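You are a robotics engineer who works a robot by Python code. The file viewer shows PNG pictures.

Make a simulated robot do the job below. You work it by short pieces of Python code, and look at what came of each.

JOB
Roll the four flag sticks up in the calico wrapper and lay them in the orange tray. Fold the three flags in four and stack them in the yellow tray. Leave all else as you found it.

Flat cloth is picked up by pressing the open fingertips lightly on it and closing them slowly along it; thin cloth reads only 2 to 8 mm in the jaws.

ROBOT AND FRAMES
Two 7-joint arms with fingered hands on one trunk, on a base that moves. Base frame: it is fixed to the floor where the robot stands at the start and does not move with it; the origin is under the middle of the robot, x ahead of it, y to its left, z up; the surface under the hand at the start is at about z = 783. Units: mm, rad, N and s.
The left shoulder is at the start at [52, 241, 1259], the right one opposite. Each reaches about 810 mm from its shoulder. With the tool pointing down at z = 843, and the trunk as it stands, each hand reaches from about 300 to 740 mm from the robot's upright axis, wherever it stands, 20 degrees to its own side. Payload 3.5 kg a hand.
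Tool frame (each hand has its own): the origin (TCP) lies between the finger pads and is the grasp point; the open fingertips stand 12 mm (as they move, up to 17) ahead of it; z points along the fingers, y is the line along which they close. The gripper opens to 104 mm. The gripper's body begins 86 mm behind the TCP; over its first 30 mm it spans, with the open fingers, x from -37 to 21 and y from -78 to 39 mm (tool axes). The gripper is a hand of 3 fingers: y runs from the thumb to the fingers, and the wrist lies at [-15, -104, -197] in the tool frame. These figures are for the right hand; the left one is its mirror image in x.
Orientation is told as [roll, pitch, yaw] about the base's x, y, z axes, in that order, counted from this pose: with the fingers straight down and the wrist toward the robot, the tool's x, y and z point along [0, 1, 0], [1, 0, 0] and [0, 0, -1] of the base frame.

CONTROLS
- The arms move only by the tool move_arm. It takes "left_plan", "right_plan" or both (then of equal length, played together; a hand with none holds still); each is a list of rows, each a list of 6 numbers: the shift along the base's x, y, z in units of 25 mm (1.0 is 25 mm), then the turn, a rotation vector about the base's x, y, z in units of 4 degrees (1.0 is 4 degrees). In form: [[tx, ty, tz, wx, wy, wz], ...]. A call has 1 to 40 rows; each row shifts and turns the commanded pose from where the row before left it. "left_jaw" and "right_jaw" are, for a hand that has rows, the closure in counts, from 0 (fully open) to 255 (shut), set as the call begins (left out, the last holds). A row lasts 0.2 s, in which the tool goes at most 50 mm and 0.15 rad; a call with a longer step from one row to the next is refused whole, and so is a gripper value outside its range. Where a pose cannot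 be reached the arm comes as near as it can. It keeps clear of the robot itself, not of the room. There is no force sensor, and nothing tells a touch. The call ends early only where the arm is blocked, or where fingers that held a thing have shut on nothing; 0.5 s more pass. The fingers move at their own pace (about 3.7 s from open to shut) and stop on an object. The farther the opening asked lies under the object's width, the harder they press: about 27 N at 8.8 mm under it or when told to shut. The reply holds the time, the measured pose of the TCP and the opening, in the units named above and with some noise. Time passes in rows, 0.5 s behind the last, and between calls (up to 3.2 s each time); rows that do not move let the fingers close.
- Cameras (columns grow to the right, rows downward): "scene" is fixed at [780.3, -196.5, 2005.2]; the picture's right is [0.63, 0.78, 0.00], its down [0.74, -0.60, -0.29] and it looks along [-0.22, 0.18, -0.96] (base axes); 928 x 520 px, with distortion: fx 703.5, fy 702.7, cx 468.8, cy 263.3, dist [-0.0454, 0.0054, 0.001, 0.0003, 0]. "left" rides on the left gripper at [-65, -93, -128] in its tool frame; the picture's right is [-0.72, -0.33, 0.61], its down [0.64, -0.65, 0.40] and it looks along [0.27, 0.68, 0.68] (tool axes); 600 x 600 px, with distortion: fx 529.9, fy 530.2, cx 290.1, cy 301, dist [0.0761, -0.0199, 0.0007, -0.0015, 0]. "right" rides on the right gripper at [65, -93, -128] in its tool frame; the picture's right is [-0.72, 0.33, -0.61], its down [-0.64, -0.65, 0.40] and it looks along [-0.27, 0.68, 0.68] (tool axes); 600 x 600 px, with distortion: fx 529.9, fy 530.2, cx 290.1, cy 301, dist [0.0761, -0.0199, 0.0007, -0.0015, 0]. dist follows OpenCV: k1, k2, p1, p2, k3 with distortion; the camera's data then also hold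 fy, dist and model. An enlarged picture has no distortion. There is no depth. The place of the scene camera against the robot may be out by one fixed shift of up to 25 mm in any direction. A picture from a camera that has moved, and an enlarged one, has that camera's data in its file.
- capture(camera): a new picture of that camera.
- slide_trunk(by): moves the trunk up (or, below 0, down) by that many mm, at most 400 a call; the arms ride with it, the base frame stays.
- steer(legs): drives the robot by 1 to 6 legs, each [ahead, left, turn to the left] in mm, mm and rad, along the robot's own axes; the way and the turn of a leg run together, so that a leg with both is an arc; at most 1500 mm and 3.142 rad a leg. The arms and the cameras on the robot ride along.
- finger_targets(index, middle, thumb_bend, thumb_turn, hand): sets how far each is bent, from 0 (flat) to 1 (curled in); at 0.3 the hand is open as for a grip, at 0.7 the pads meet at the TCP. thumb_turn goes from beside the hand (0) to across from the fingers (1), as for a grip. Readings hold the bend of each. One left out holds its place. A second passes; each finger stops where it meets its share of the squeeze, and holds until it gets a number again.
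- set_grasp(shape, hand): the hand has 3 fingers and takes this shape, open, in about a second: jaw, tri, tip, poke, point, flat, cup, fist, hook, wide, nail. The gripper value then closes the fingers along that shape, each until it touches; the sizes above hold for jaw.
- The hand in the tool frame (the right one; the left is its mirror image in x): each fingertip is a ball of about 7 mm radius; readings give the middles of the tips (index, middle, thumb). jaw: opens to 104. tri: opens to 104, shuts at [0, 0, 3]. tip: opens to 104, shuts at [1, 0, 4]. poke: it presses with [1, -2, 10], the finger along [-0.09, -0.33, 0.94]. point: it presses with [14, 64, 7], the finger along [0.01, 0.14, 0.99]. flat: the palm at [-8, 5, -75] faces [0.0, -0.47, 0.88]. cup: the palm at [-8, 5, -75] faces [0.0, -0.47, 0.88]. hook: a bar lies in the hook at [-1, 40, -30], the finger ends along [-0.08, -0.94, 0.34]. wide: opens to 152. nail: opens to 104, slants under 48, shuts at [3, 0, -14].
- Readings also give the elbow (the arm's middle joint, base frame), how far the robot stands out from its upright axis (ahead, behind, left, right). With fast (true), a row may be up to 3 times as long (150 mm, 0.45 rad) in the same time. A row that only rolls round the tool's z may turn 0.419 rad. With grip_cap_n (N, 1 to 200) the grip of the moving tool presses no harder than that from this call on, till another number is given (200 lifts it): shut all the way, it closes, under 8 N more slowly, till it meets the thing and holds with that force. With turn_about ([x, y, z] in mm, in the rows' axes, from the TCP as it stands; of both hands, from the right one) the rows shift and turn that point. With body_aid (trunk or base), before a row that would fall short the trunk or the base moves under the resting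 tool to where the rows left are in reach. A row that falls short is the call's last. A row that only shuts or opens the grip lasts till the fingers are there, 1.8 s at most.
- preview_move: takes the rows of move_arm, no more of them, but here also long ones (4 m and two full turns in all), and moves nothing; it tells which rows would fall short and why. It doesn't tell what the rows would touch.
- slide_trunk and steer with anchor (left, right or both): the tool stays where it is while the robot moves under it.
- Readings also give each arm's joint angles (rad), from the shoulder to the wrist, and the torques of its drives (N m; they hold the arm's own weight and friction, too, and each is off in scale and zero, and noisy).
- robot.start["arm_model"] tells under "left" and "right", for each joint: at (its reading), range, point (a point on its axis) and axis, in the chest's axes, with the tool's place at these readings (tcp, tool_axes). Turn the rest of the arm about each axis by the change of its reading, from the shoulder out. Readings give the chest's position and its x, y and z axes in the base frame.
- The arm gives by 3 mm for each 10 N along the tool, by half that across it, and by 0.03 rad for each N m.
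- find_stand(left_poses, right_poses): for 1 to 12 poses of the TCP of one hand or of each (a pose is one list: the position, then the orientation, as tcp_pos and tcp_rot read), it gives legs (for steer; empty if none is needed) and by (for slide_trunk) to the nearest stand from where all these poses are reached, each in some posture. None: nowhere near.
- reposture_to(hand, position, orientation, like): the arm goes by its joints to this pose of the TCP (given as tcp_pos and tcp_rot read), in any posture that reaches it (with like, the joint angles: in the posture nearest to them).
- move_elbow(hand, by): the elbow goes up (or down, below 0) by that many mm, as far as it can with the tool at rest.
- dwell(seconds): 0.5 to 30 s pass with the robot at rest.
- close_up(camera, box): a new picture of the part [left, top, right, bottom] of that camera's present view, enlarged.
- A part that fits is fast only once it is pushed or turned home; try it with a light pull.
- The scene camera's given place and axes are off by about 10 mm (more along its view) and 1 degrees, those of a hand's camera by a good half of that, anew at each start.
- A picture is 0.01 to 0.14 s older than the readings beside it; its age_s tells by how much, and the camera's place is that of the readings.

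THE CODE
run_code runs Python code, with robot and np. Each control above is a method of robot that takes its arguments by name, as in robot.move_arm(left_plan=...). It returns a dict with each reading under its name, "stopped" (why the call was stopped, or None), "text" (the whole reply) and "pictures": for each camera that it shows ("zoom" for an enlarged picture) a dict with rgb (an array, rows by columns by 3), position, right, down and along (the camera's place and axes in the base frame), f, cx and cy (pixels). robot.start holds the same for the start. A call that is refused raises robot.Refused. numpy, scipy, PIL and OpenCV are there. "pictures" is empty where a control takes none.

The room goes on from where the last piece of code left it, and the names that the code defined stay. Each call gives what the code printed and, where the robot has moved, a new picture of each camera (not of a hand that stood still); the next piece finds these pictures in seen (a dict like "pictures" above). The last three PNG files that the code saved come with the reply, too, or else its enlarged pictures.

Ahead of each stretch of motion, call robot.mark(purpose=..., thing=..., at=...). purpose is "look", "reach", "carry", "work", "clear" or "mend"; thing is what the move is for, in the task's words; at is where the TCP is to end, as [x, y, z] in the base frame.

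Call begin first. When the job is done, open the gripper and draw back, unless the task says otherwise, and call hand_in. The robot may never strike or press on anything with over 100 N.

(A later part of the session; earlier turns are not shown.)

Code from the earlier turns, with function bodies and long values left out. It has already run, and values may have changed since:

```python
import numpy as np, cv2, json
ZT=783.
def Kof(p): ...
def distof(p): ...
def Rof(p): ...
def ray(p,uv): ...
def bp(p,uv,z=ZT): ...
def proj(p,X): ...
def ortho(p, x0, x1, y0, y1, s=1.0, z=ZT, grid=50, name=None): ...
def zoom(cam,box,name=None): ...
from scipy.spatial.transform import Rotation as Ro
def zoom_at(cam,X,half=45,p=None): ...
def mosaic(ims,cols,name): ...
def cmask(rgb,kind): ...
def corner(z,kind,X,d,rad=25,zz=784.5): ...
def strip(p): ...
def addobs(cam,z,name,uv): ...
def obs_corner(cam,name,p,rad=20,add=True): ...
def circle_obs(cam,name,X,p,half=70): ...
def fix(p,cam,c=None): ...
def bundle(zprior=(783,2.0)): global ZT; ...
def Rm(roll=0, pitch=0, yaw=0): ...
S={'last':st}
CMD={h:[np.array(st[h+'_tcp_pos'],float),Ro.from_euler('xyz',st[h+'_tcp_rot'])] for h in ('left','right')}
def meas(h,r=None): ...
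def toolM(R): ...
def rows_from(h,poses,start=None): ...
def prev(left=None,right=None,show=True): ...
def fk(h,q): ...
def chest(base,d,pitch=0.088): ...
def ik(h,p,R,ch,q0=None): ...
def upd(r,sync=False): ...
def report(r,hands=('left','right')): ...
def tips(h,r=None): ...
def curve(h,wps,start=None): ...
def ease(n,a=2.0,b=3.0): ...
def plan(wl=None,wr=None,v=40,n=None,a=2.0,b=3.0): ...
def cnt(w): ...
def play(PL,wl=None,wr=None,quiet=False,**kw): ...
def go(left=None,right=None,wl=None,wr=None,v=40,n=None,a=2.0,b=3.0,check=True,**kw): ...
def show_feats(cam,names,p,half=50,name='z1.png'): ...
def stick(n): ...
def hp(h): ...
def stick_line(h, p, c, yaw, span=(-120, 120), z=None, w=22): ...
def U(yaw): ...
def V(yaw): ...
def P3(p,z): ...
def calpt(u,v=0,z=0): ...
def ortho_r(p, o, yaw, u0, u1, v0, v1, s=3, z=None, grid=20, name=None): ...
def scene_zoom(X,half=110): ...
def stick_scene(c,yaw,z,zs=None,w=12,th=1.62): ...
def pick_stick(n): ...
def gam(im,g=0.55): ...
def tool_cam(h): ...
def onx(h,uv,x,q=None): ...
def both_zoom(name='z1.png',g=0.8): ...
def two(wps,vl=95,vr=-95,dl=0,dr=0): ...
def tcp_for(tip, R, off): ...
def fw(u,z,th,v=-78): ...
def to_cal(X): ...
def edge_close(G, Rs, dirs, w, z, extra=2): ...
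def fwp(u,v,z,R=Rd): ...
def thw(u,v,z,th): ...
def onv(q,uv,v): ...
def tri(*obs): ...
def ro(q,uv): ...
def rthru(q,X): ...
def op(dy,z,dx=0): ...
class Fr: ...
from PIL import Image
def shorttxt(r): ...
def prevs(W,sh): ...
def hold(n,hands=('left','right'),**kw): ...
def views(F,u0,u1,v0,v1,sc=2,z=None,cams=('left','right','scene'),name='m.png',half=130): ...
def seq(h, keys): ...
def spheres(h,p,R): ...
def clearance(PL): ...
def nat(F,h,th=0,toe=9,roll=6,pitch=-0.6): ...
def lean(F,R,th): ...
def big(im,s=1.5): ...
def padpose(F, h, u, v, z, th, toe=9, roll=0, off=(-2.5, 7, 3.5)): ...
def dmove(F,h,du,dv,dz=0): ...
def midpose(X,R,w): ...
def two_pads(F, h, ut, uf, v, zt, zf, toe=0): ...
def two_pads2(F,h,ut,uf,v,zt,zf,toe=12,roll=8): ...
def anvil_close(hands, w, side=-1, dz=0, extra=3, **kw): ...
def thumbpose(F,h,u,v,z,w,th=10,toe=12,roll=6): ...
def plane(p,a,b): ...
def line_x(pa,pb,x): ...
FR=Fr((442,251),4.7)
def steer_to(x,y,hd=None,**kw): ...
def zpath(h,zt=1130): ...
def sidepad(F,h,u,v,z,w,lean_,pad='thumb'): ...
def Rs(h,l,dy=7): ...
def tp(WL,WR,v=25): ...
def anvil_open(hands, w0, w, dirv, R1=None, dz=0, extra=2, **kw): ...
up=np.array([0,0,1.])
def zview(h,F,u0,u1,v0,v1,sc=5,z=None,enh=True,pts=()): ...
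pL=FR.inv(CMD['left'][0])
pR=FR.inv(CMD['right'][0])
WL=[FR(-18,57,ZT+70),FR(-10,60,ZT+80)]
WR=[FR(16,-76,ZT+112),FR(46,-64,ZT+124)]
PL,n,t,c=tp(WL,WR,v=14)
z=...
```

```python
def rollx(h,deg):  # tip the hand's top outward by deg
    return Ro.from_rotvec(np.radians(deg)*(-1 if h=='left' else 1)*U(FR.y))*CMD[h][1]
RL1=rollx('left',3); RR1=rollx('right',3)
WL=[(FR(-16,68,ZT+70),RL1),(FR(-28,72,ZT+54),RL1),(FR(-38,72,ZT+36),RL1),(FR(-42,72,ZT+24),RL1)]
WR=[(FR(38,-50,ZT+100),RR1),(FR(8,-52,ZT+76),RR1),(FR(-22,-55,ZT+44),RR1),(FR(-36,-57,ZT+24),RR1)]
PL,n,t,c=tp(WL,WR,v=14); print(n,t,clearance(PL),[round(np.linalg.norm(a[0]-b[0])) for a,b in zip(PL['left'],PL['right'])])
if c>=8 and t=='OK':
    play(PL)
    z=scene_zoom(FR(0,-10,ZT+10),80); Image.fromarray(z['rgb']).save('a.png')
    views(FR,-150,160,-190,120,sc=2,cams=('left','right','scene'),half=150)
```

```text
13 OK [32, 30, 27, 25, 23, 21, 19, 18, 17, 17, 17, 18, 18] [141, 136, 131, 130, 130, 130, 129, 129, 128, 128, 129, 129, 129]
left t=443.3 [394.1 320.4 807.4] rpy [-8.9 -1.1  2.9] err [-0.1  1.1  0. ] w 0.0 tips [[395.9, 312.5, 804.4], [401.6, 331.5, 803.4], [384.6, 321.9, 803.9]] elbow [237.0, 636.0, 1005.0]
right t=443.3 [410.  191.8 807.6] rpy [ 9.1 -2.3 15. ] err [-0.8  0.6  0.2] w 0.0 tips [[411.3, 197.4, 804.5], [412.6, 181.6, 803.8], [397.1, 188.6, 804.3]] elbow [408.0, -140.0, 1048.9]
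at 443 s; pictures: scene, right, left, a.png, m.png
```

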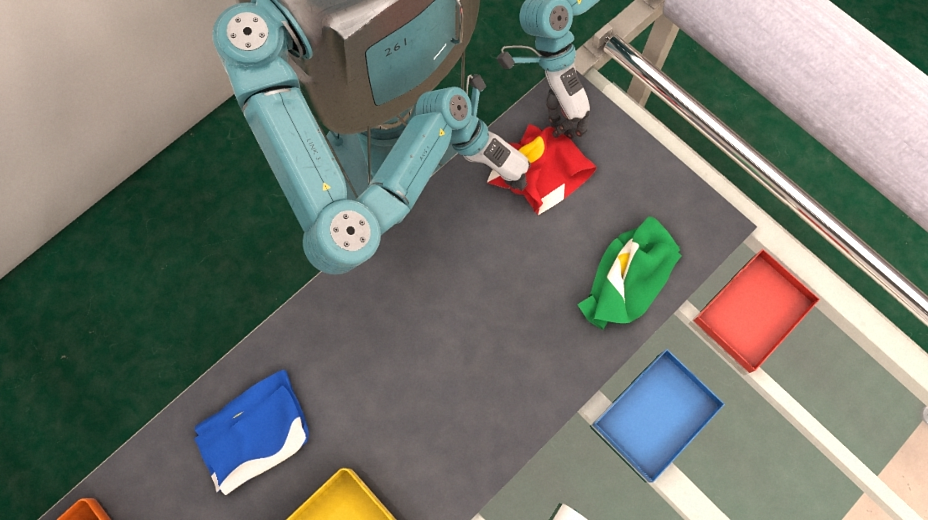

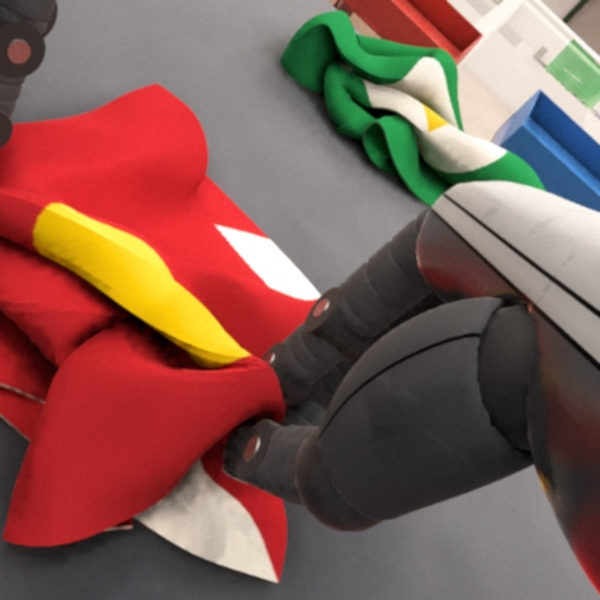

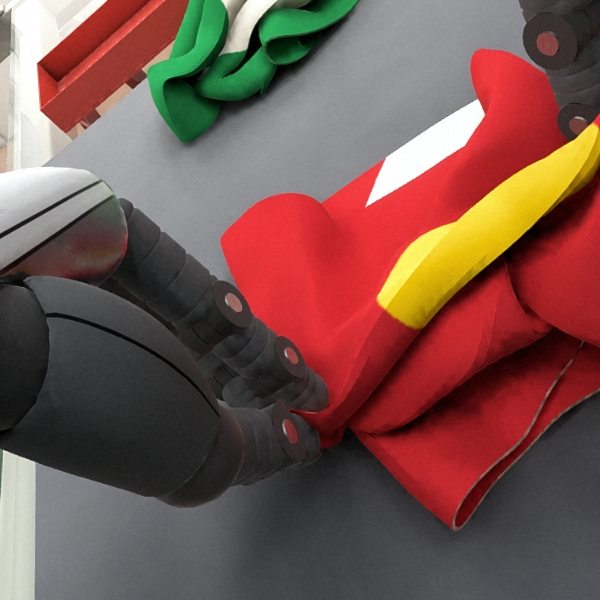

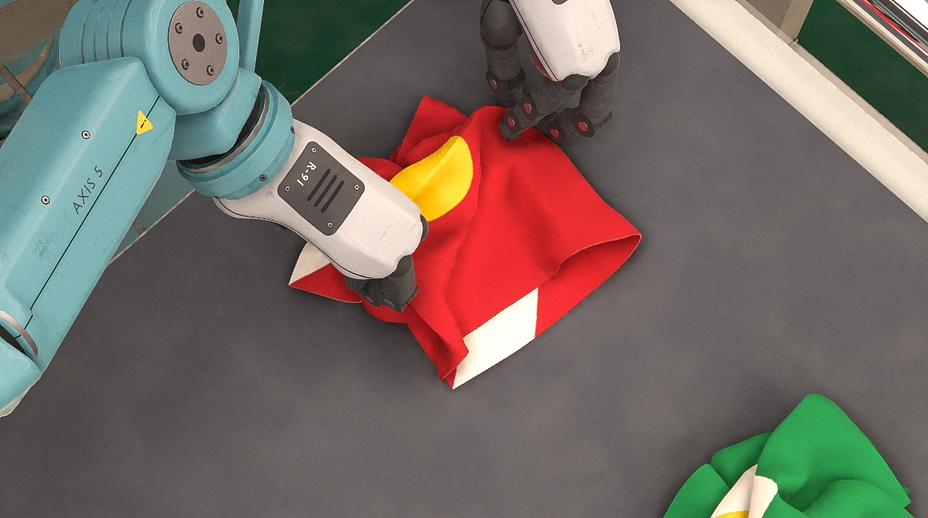

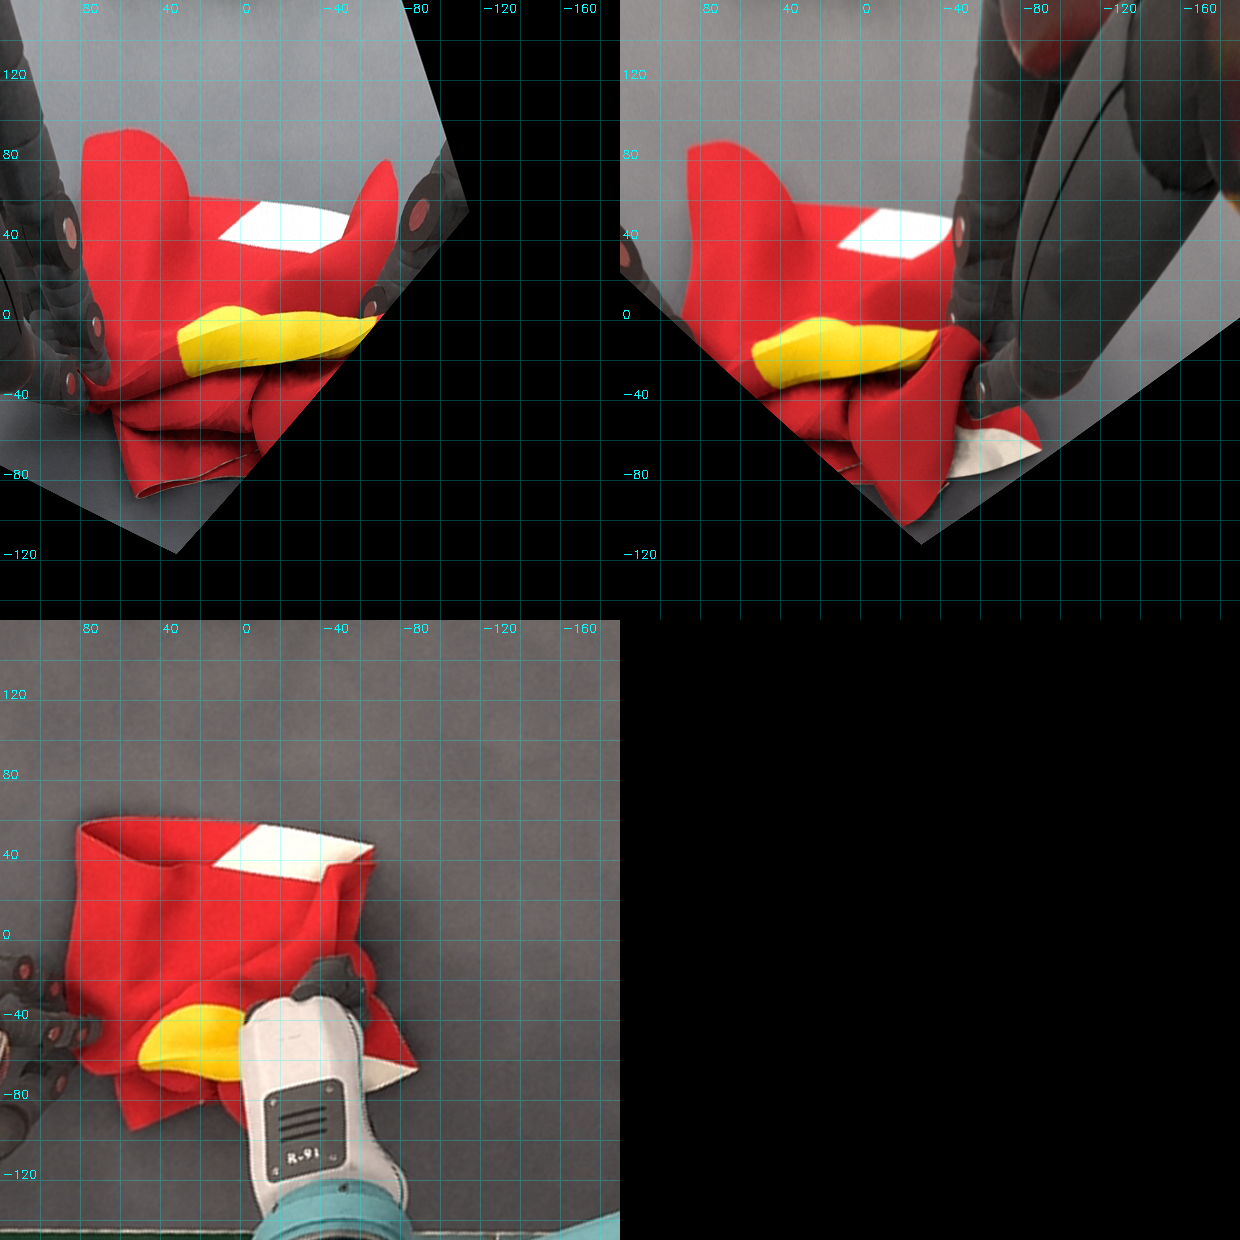

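```python
robot.mark(purpose='reach',thing='red flag',at=[float(x) for x in FR(18,-50,797)])
FRe=Fr(FR(0,0,0)[:2],4.7-3)
Ln=nat(FRe,'left',0,12,10); Rn=nat(FRe,'right',0,12,10)
pL=CMD['left'][0]; pR=CMD['right'][0]
PL={'left':seq('left',[(3,pL,CMD['left'][1]),(2,dmove(FR,'left',0,8,14),CMD['left'][1]),(2,FR(-25,82,850),Ln),(3,FR(18,76,860),Ln)]),
    'right':seq('right',[(3,pR,CMD['right'][1]),(2,dmove(FR,'right',0,-20,4),CMD['right'][1]),(2,FR(-24,-80,848),Rn),(3,FR(18,-60,860),Rn)])}
print(clearance(PL),shorttxt(prev(PL['left'],PL['right'],show=False)))
play(PL,wl=50,wr=50)
z=scene_zoom(FR(0,-10,ZT+10),80); Image.fromarray(z['rgb']).save('a.png')
views(FR,-120,100,-110,110,sc=2.7,cams=('left','right','scene'),half=120)
```

```text
[18, 18, 18, 32, 47, 61, 76, 67, 58, 50] left hand would fall short: row 5 (row 5: joint 4 at its end (1 is at the shoulder); short by 4.0 mm and 0.0 rad; another posture of the arm reaches the last pose; with body_aid the robot looks for a place from which the rows are 
left t=445.7 [394.9 327.1 818.2] rpy [-9.  -1.1  2.9] err [-58.8  -1.1 -41.8] w 49.4 tips [[427.7, 321.9, 816.0], [427.0, 338.4, 813.4], [362.4, 324.3, 814.3]] elbow [236.0, 643.0, 1017.0]
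right t=445.7 [411.  172.  811.4] rpy [ 9.1 -2.2 15. ] err [-53.9 -20.7 -48.6] w 49.4 tips [[440.4, 186.5, 809.2], [444.3, 170.3, 806.9], [378.7, 164.1, 807.0]] elbow [403.0, -161.0, 1055.0]
at 446 s; pictures: scene, right, left, a.png, m.png
```

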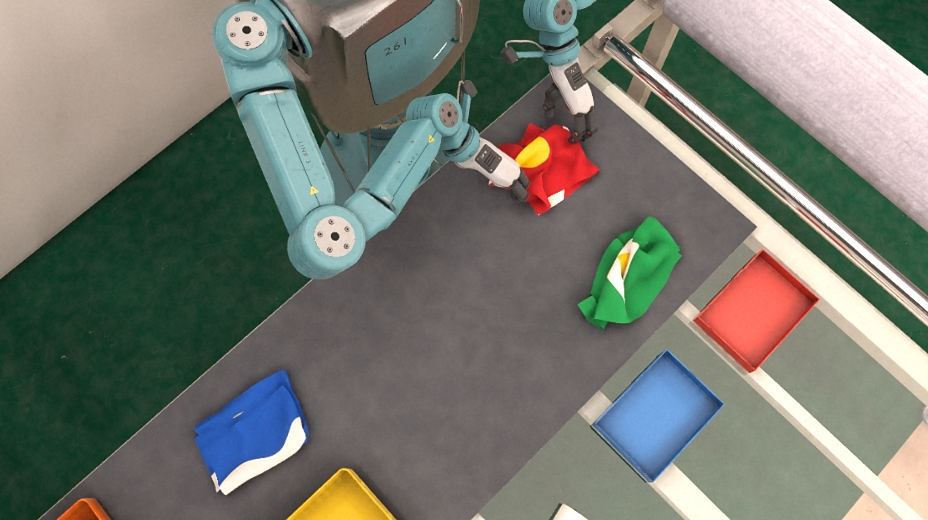

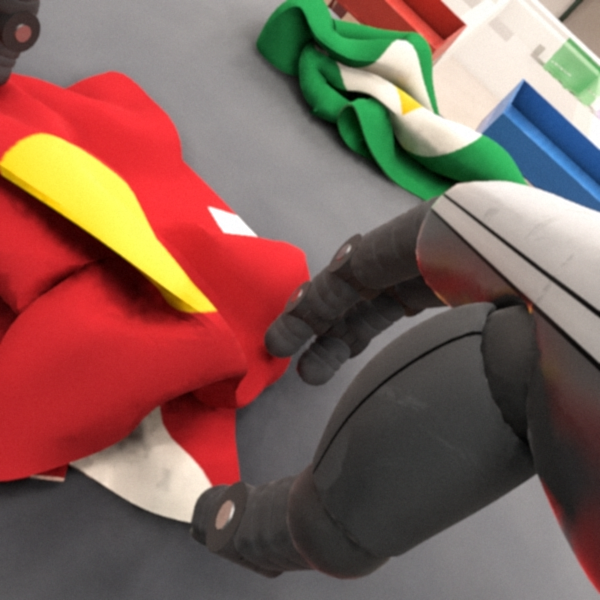

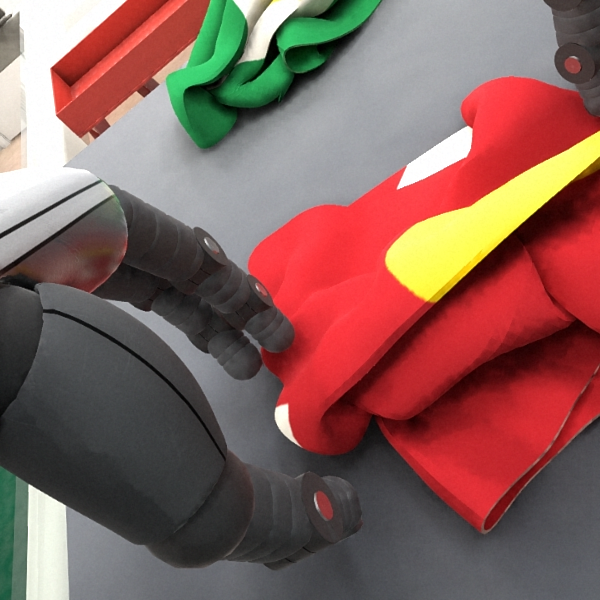

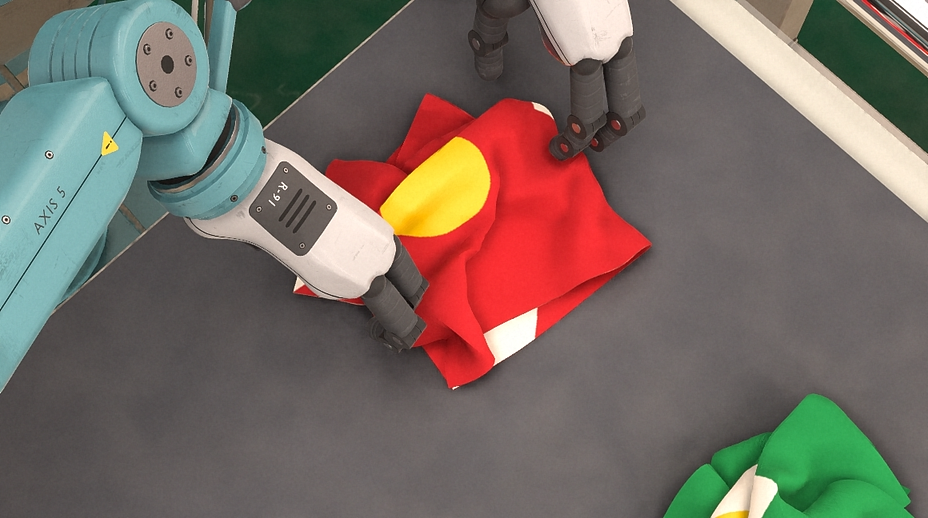

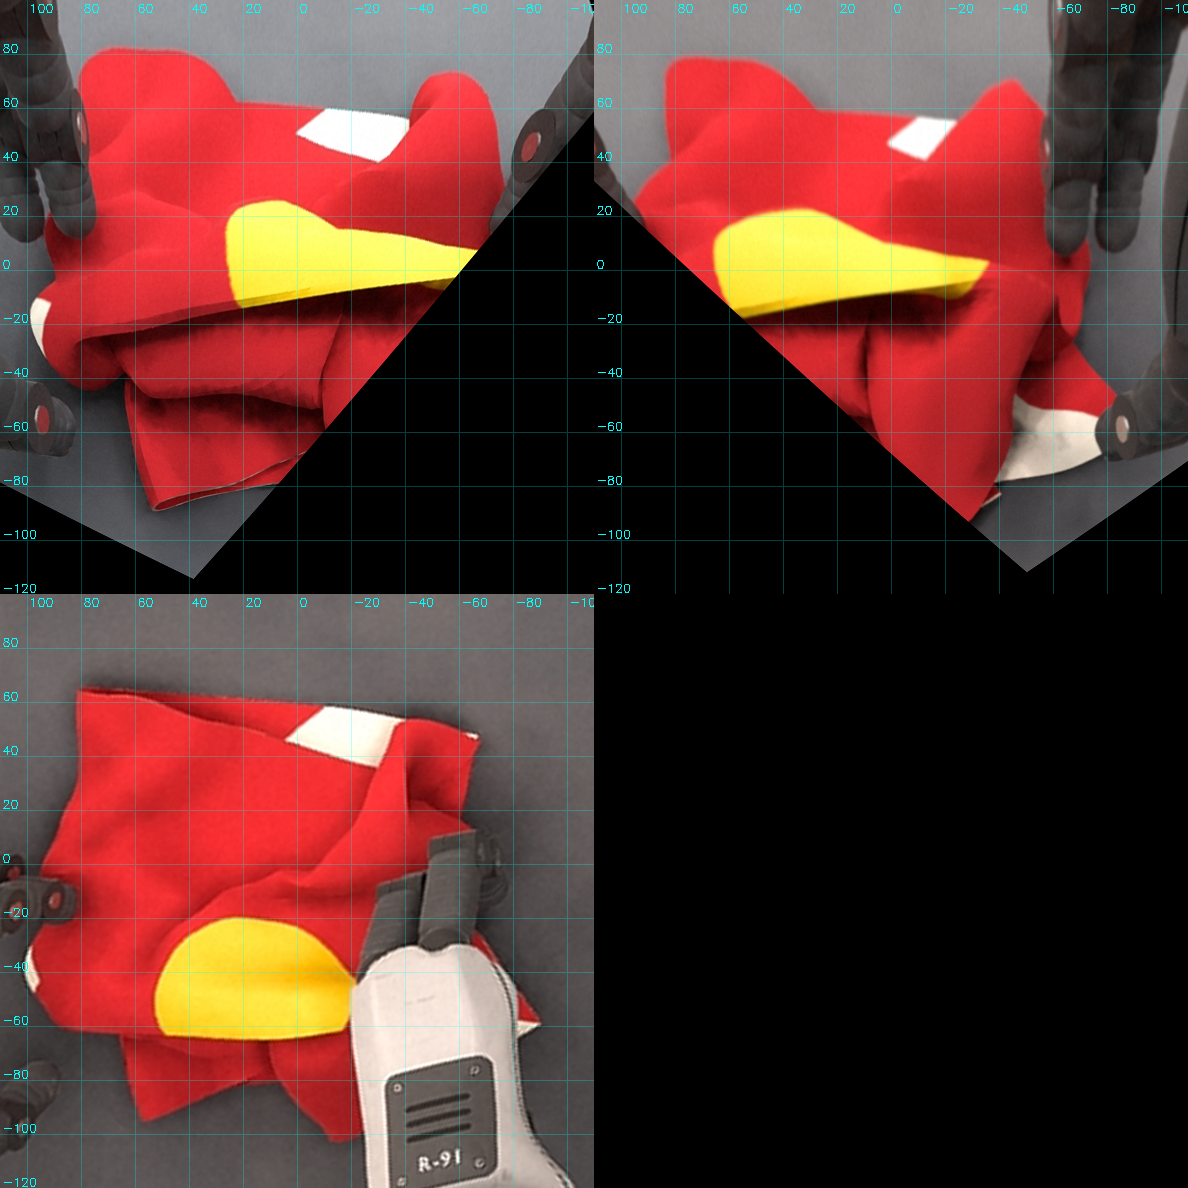

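```python
r=S['last']; print([k for k in r if k not in('pictures','text')]); print([l for l in r['text'].split('\n') if 'short' in l or 'stop' in l.lower()])
upd(r,True)
_play0=play
def play(PL,wl=None,wr=None,quiet=False,check=True,**kw):
    if check:
        n=max(len(v) for v in PL.values()); P={h:(list(v)+[v[-1]]*(n-len(v)))[:40] for h,v in PL.items()}
        t=shorttxt(prev(P.get('left'),P.get('right'),show=False))
        if t!='OK': raise RuntimeError('preview: '+t)
    r=_play0(PL,wl,wr,quiet,**kw)
    for h in PL:
        if np.linalg.norm(meas(h,r)[0]-CMD[h][0])>8: print(r['text']); upd(r,True); raise RuntimeError('fell short '+h)
    return r
FRl=Fr(FR(33,72,0)[:2],4.7-2); FRr=Fr(FR(29,-52,0)[:2],4.7-3)
(pl,Rl_),wl_=two_pads2(FRl,'left',-33,33,0,791.5,790.3,toe=12,roll=10)
(pr,Rr_),wr_=two_pads2(FRr,'right',-33,33,0,794.0,790.0,toe=12,roll=10)
print(FR.inv(pl),FR.inv(pr),wl_,wr_)
WL=[(FR(-10,80,850),Ln),(pl+48*up,Rl_)]; WR=[(FR(-15,-78,850),Rn),(pr+50*up,Rr_)]
PL,n,t,c=tp(WL+[(pl,Rl_)],WR+[(pr,Rr_)],v=20); print(n,t,clearance(PL))
```

```text
['stopped', 'clock', 'left_tcp_pos', 'left_tcp_rot', 'left_gripper_width', 'left_shape', 'left_bend', 'left_fingertips', 'left_joint angles', 'left_joint torques', 'left_elbow', 'left hand out of reach, approached as far as the arm can', 'right_tcp_pos', 'right_tcp_rot', 'right_gripper_width', 'right_shape', 'right_bend', 'right_fingertips', 'right_joint angles', 'right_joint torques', 'right_elbow', "left joints allow a turn about the tool's z of", "right joints allow a turn about the tool's z of", 'trunk travel left (down, up)', 'robot x, y, heading', 'stands out', 'chest position', 'chest axes']
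['left hand out of reach, approached as far as the arm can: row 5 (row 5: joint 4 at its end (1 is at the shoulder); short by 4.0 mm and 0.0 rad)']
[ 32.1448355   65.71477329 795.00626743] [ 28.86773656 -45.63693909 796.1048753 ] 51.51090818948032 51.62110101926616
12 OK [47, 52, 59, 68, 66, 53, 34, 22, 22, 22, 23, 23]
at 446 s; pictures: scene
```

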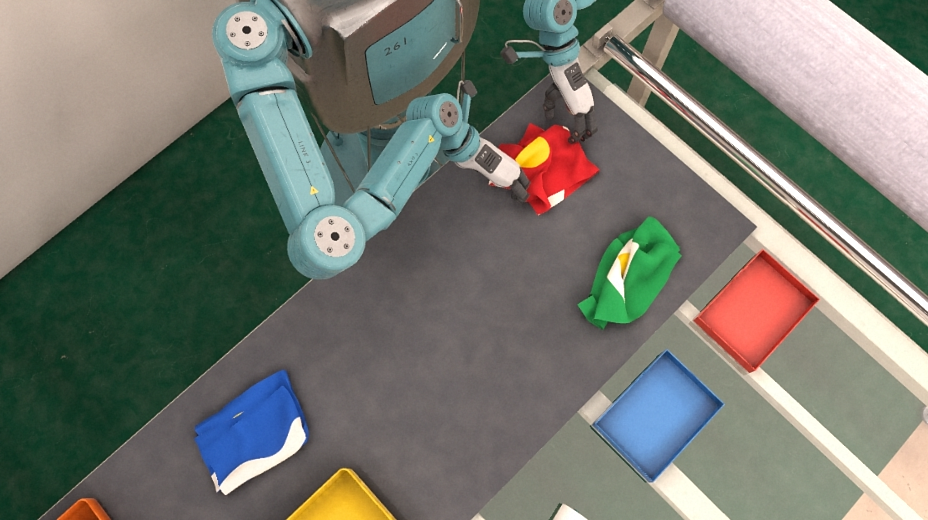

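```python
robot.mark(purpose='reach',thing='red flag',at=[float(x) for x in pr])
play(PL,wl=51.5,wr=51.5)
print(np.round([FR.inv(t) for t in tips('right')],1),np.round([FR.inv(t) for t in tips('left')],1))
z=scene_zoom(FR(20,0,ZT+10),80); Image.fromarray(z['rgb']).save('a.png')
```

```text
left t=448.3 [468.9 318.4 796.9] rpy [-10.1  -0.5  -9.6] err [ 0.2 -0.7  1.9] w 50.8 tips [[500.8, 305.8, 794.1], [502.6, 322.4, 791.6], [435.5, 323.4, 793.8]] elbow [254.0, 635.0, 1027.0]
right t=448.3 [474.7 207.7 797.4] rpy [10.   1.3 13.6] err [ 0.2 -0.2  1.3] w 51.2 tips [[504.3, 221.5, 793.3], [509.0, 205.5, 790.8], [441.8, 199.6, 795.6]] elbow [411.0, -134.0, 1057.0]
[[ 59.7 -34.5 793.3]
 [ 63.1 -50.9 790.8]
 [ -4.4 -51.2 795.6]] [[ 6.310e+01  4.980e+01  7.941e+02]
 [ 6.620e+01  6.620e+01  7.916e+02]
 [-6.000e-01  7.260e+01  7.938e+02]]
at 448 s; pictures: scene, right, left, a.png
```

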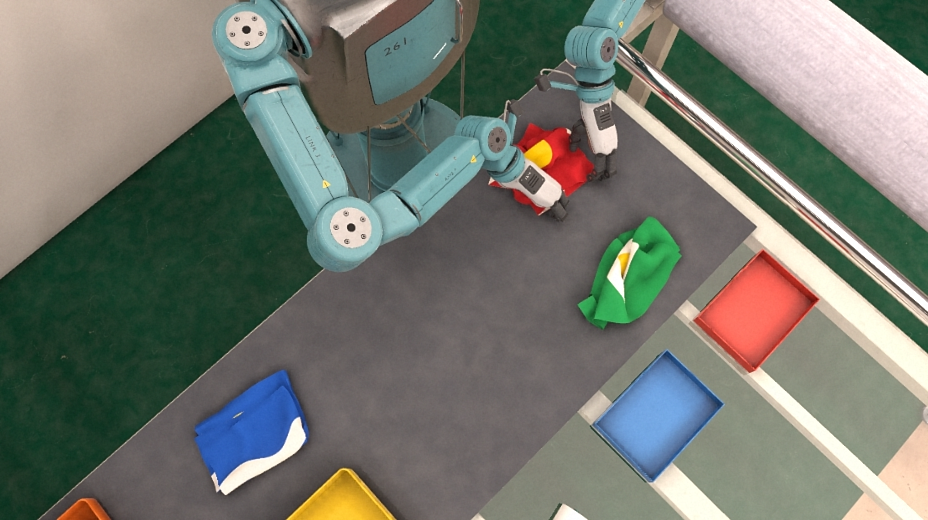

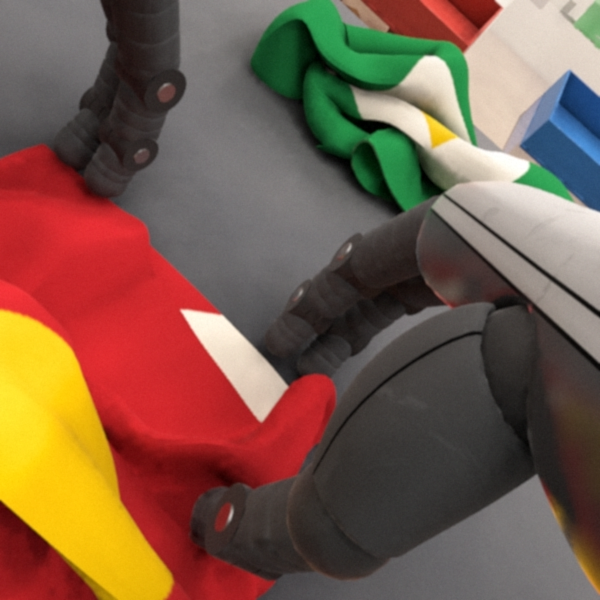

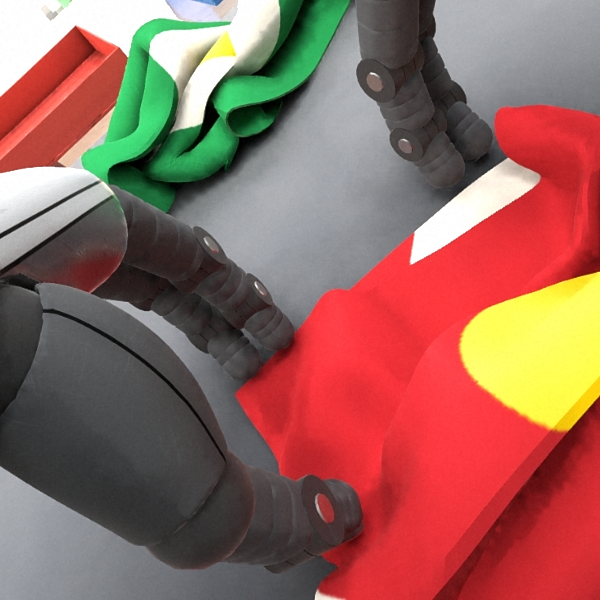

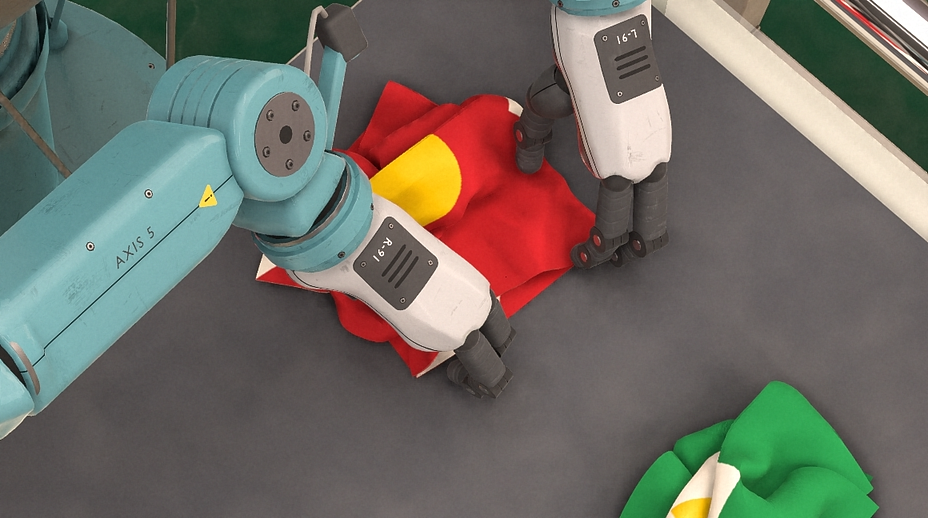

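```python
def anvil2(hands,w,side=-1,dz=0,dp=0,extra=3,frac=1.0,**kw):
    n=max(2,int(round(w/28/0.2))); PL={}
    for h in hands:
        p,R=CMD[h]; d=toolM(R)[:,1]*[1,1,0]; d/=np.linalg.norm(d); q=p+side*frac*d*(w/2-3)+[0,0,dz]
        a=dp[h] if isinstance(dp,dict) else dp
        Q=Ro.from_rotvec(np.radians(a)*np.cross([0,0,1],d))*R
        PL[h]=seq(h,[(n,q,Q),(extra,q,Q)])
    return play(PL,wl=0,wr=0,**kw)
robot.mark(purpose='work',thing='red flag',at=[float(x) for x in FR(6,-50,797)])
anvil2(('left','right'),51.5,-1,dz=-0.6,dp={'left':2,'right':4})
z1=zoom('left',[180,280,440,540])['rgb']; z2=zoom('right',[140,280,400,540])['rgb']
mosaic([gam(z1,.9),gam(z2,.9)],2,'c.png')
z=scene_zoom(FR(0,0,ZT+10),80); Image.fromarray(z['rgb']).save('a.png')
```

```text
left t=451.4 [447.6 320.7 797.2] rpy [-10.2   1.1  -9.5] err [ 1.4 -2.1  2.8] w 0.0 tips [[449.1, 313.8, 794.7], [460.3, 328.2, 791.8], [436.7, 322.3, 793.2]] elbow [246.0, 641.0, 1027.0]
right t=451.4 [452.1 202.6 796.8] rpy [10.   5.5 13.7] err [-0.3  0.1  1.3] w 0.6 tips [[452.9, 209.6, 793.5], [463.8, 195.0, 792.6], [440.1, 201.1, 795.1]] elbow [412.0, -136.0, 1060.0]
at 452 s; pictures: scene, right, left, c.png, a.png
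```

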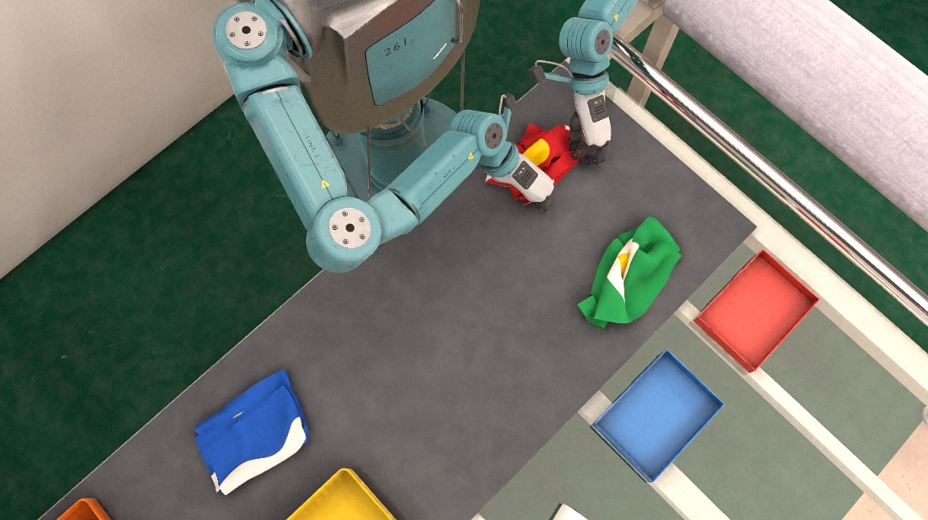

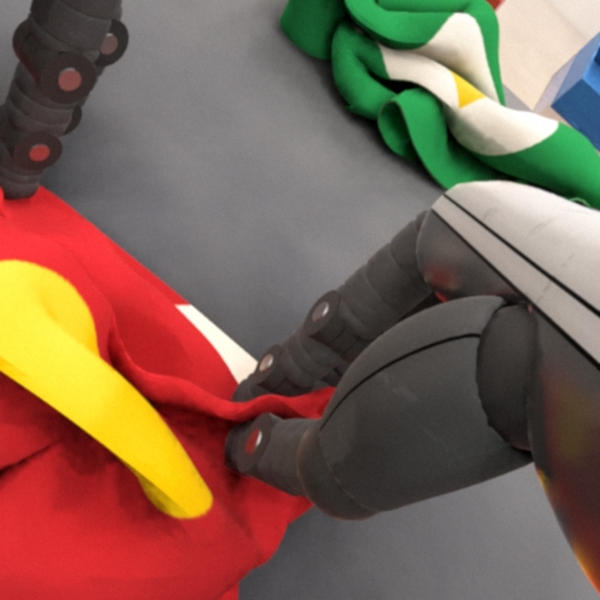

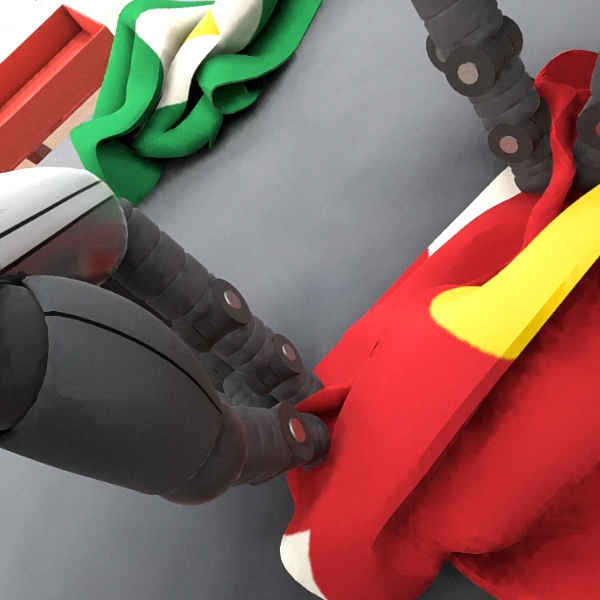

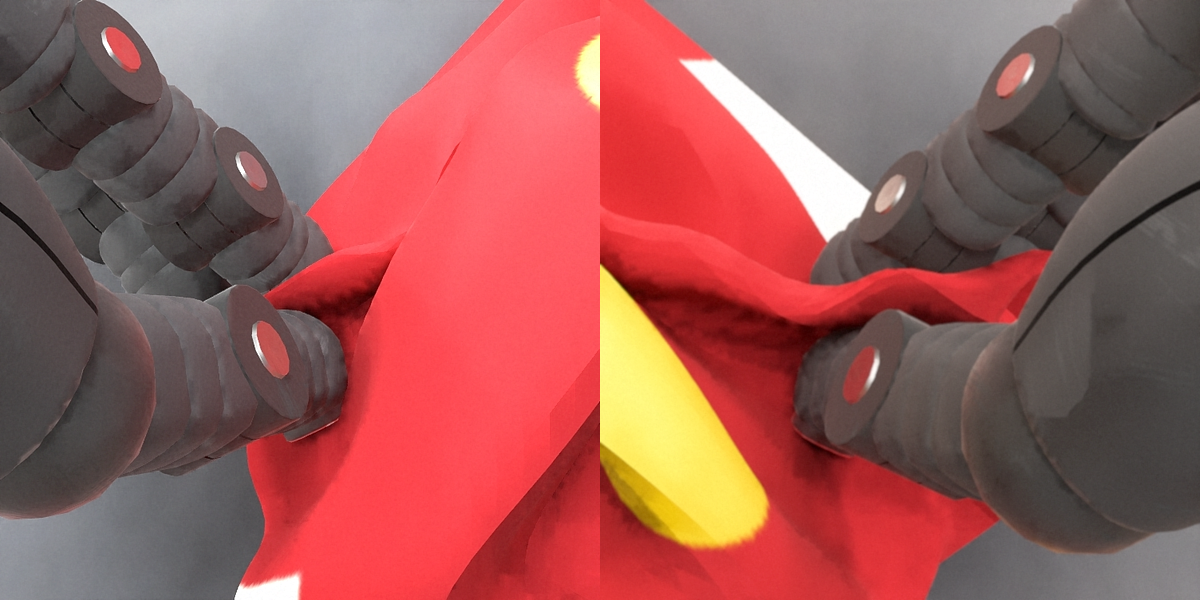

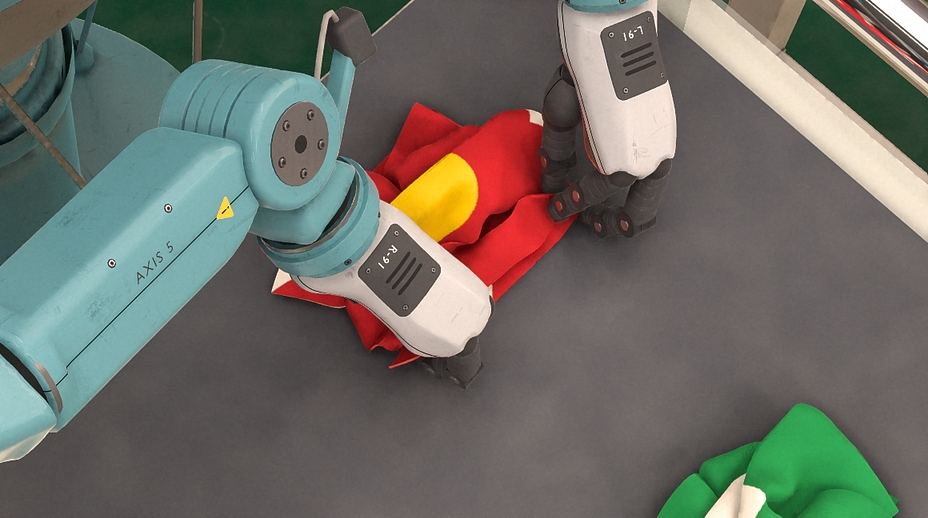

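```python
robot.mark(purpose='carry',thing='red flag',at=[float(x) for x in FR(10,70,1020)])
pL=FR.inv(CMD['left'][0]); pR=FR.inv(CMD['right'][0]); print(pL,pR)
go([FR(pL[0],pL[1]+4,875)],[FR(pL[0],pR[1]-2,875)],v=14)
z=scene_zoom(FR(0,0,ZT+40),80); Image.fromarray(z['rgb']).save('a.png')
z1=zoom('left',[180,280,440,540])['rgb']; z2=zoom('right',[140,280,400,540])['rgb']
mosaic([gam(z1,.9),gam(z2,.9)],2,'c.png')
```

```text
[ 10.07060773  71.21849642 794.40626743] [  6.39782681 -49.19582317 795.5048753 ]
left t=453.8 [445.1 325.9 873.9] rpy [-10.1   1.6  -9.3] err [-0.8 -0.9 -1.1] w 0.0 tips [[448.2, 317.8, 869.1], [455.5, 334.3, 868.7], [435.7, 328.0, 870.8]] elbow [252.0, 651.0, 1066.0]
right t=453.8 [455.9 200.6 875.1] rpy [ 9.9  5.5 13.6] err [-0.3 -0.2  0.1] w 0.0 tips [[457.6, 209.3, 871.2], [464.4, 192.2, 870.1], [447.6, 198.4, 872.9]] elbow [418.0, -143.0, 1107.0]
at 454 s; pictures: scene, right, left, a.png, c.png
```

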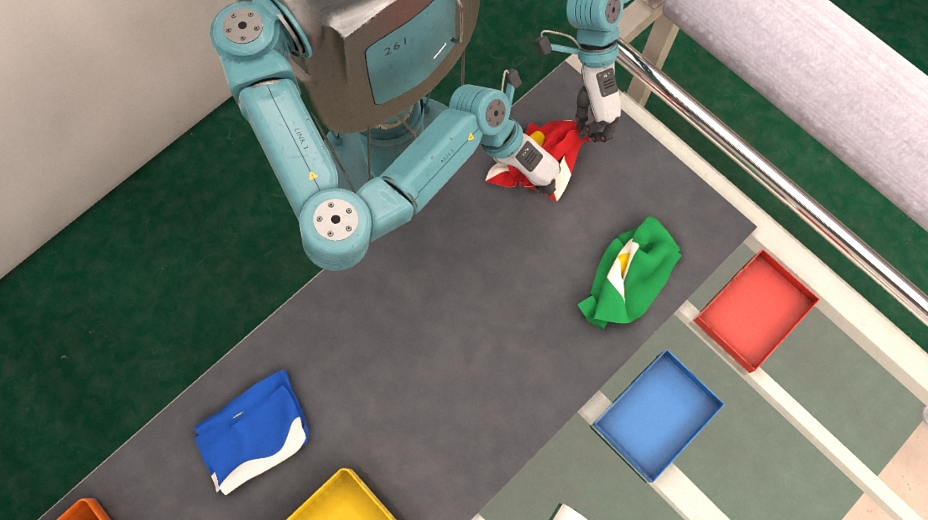

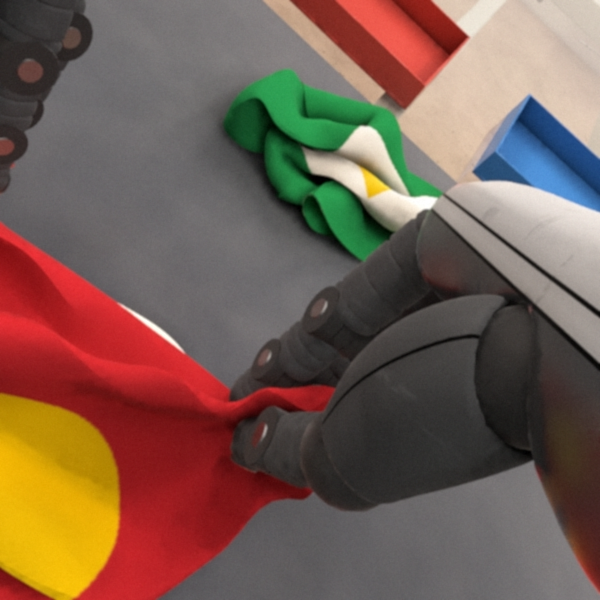

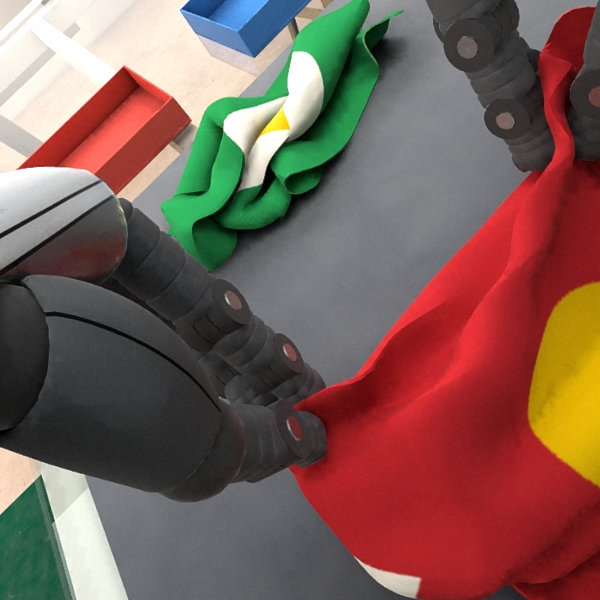

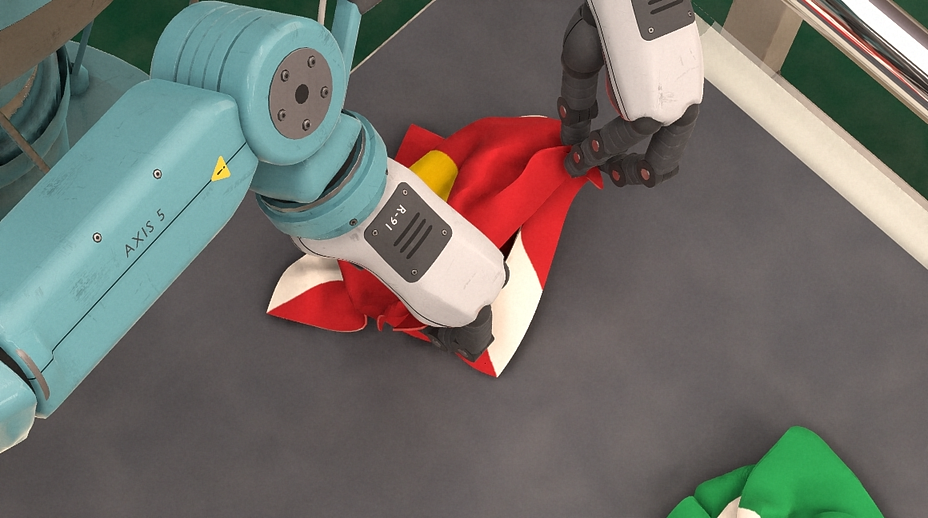

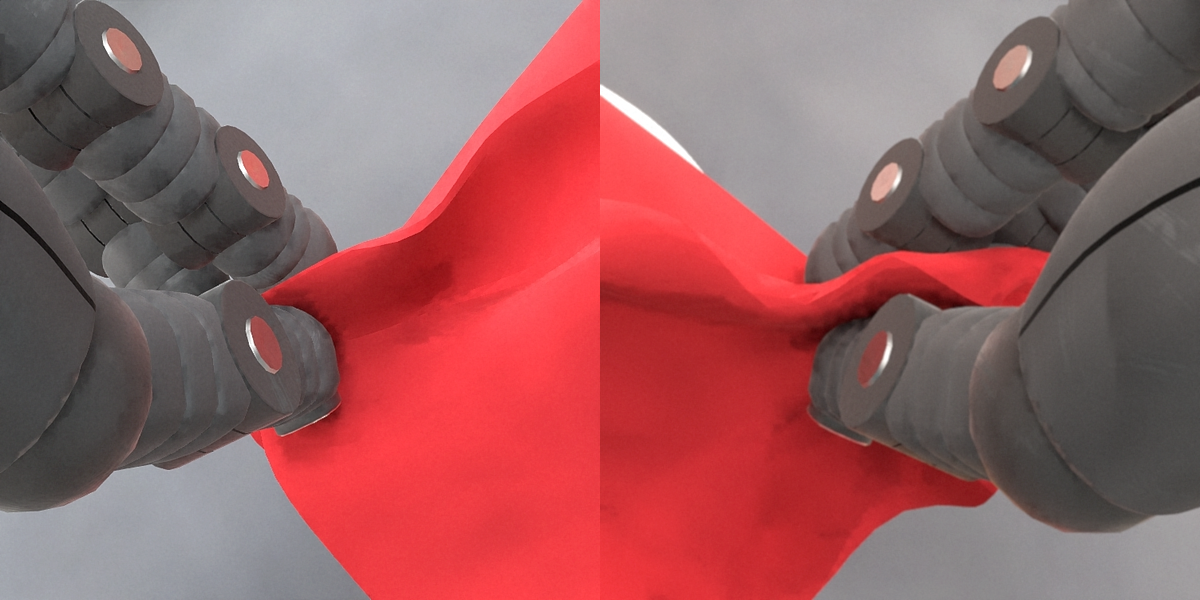

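```python
views(FR,-130,110,-120,130,sc=2.4,cams=('left','right','scene'),half=120)
print(S['last']['text'][:1500])
```

```text
clock: 453.8
left_tcp_pos: [445.1, 325.9, 873.9]
left_tcp_rot: [-0.176, 0.028, -0.162]
left_gripper_width: 0.0
left_shape: jaw
left_bend: [0.68, 0.69, 0.7, 1.0]
left_fingertips: [[-6.6, 4.5, 5.9], [10.7, 9.0, 3.1], [1.1, -9.5, 3.2]]
left_joint angles: [1.347, 0.974, -1.403, 2.363, 0.77, -1.222, 1.274]
left_joint torques: [12.87, 2.75, 6.01, 1.65, -0.59, 0.11, -0.05]
left_elbow: [252.0, 651.0, 1066.0]
right_tcp_pos: [455.9, 200.6, 875.1]
right_tcp_rot: [0.173, 0.096, 0.237]
right_gripper_width: 0.0
right_shape: jaw
right_bend: [0.68, 0.7, 0.7, 1.0]
right_fingertips: [[7.3, 4.0, 4.9], [-10.8, 6.7, 2.6], [-0.7, -8.3, 2.9]]
right_joint angles: [1.663, 0.391, -1.7, 2.103, 0.848, -1.344, 1.717]
right_joint torques: [12.27, -0.95, 8.62, 1.01, -0.34, -0.23, -0.04]
right_elbow: [418.0, -143.0, 1107.0]
left joints allow a turn about the tool's z of: [4.014, -1.745]
right joints allow a turn about the tool's z of: [1.745, -0.873]
trunk travel left (down, up): [-235.0, 519.0]
robot x, y, heading: [22.6, 157.3, 0.073]
stands out: [490.0, 240.0, 540.0, 390.0]
chest position: [88.0, 163.9, 1141.6]
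chest axes: [[0.9803, 0.0696, -0.1847], [-0.0709, 0.9975, 0.0], [0.1843, 0.0131, 0.9828]]
at 454 s; pictures: m.png
```

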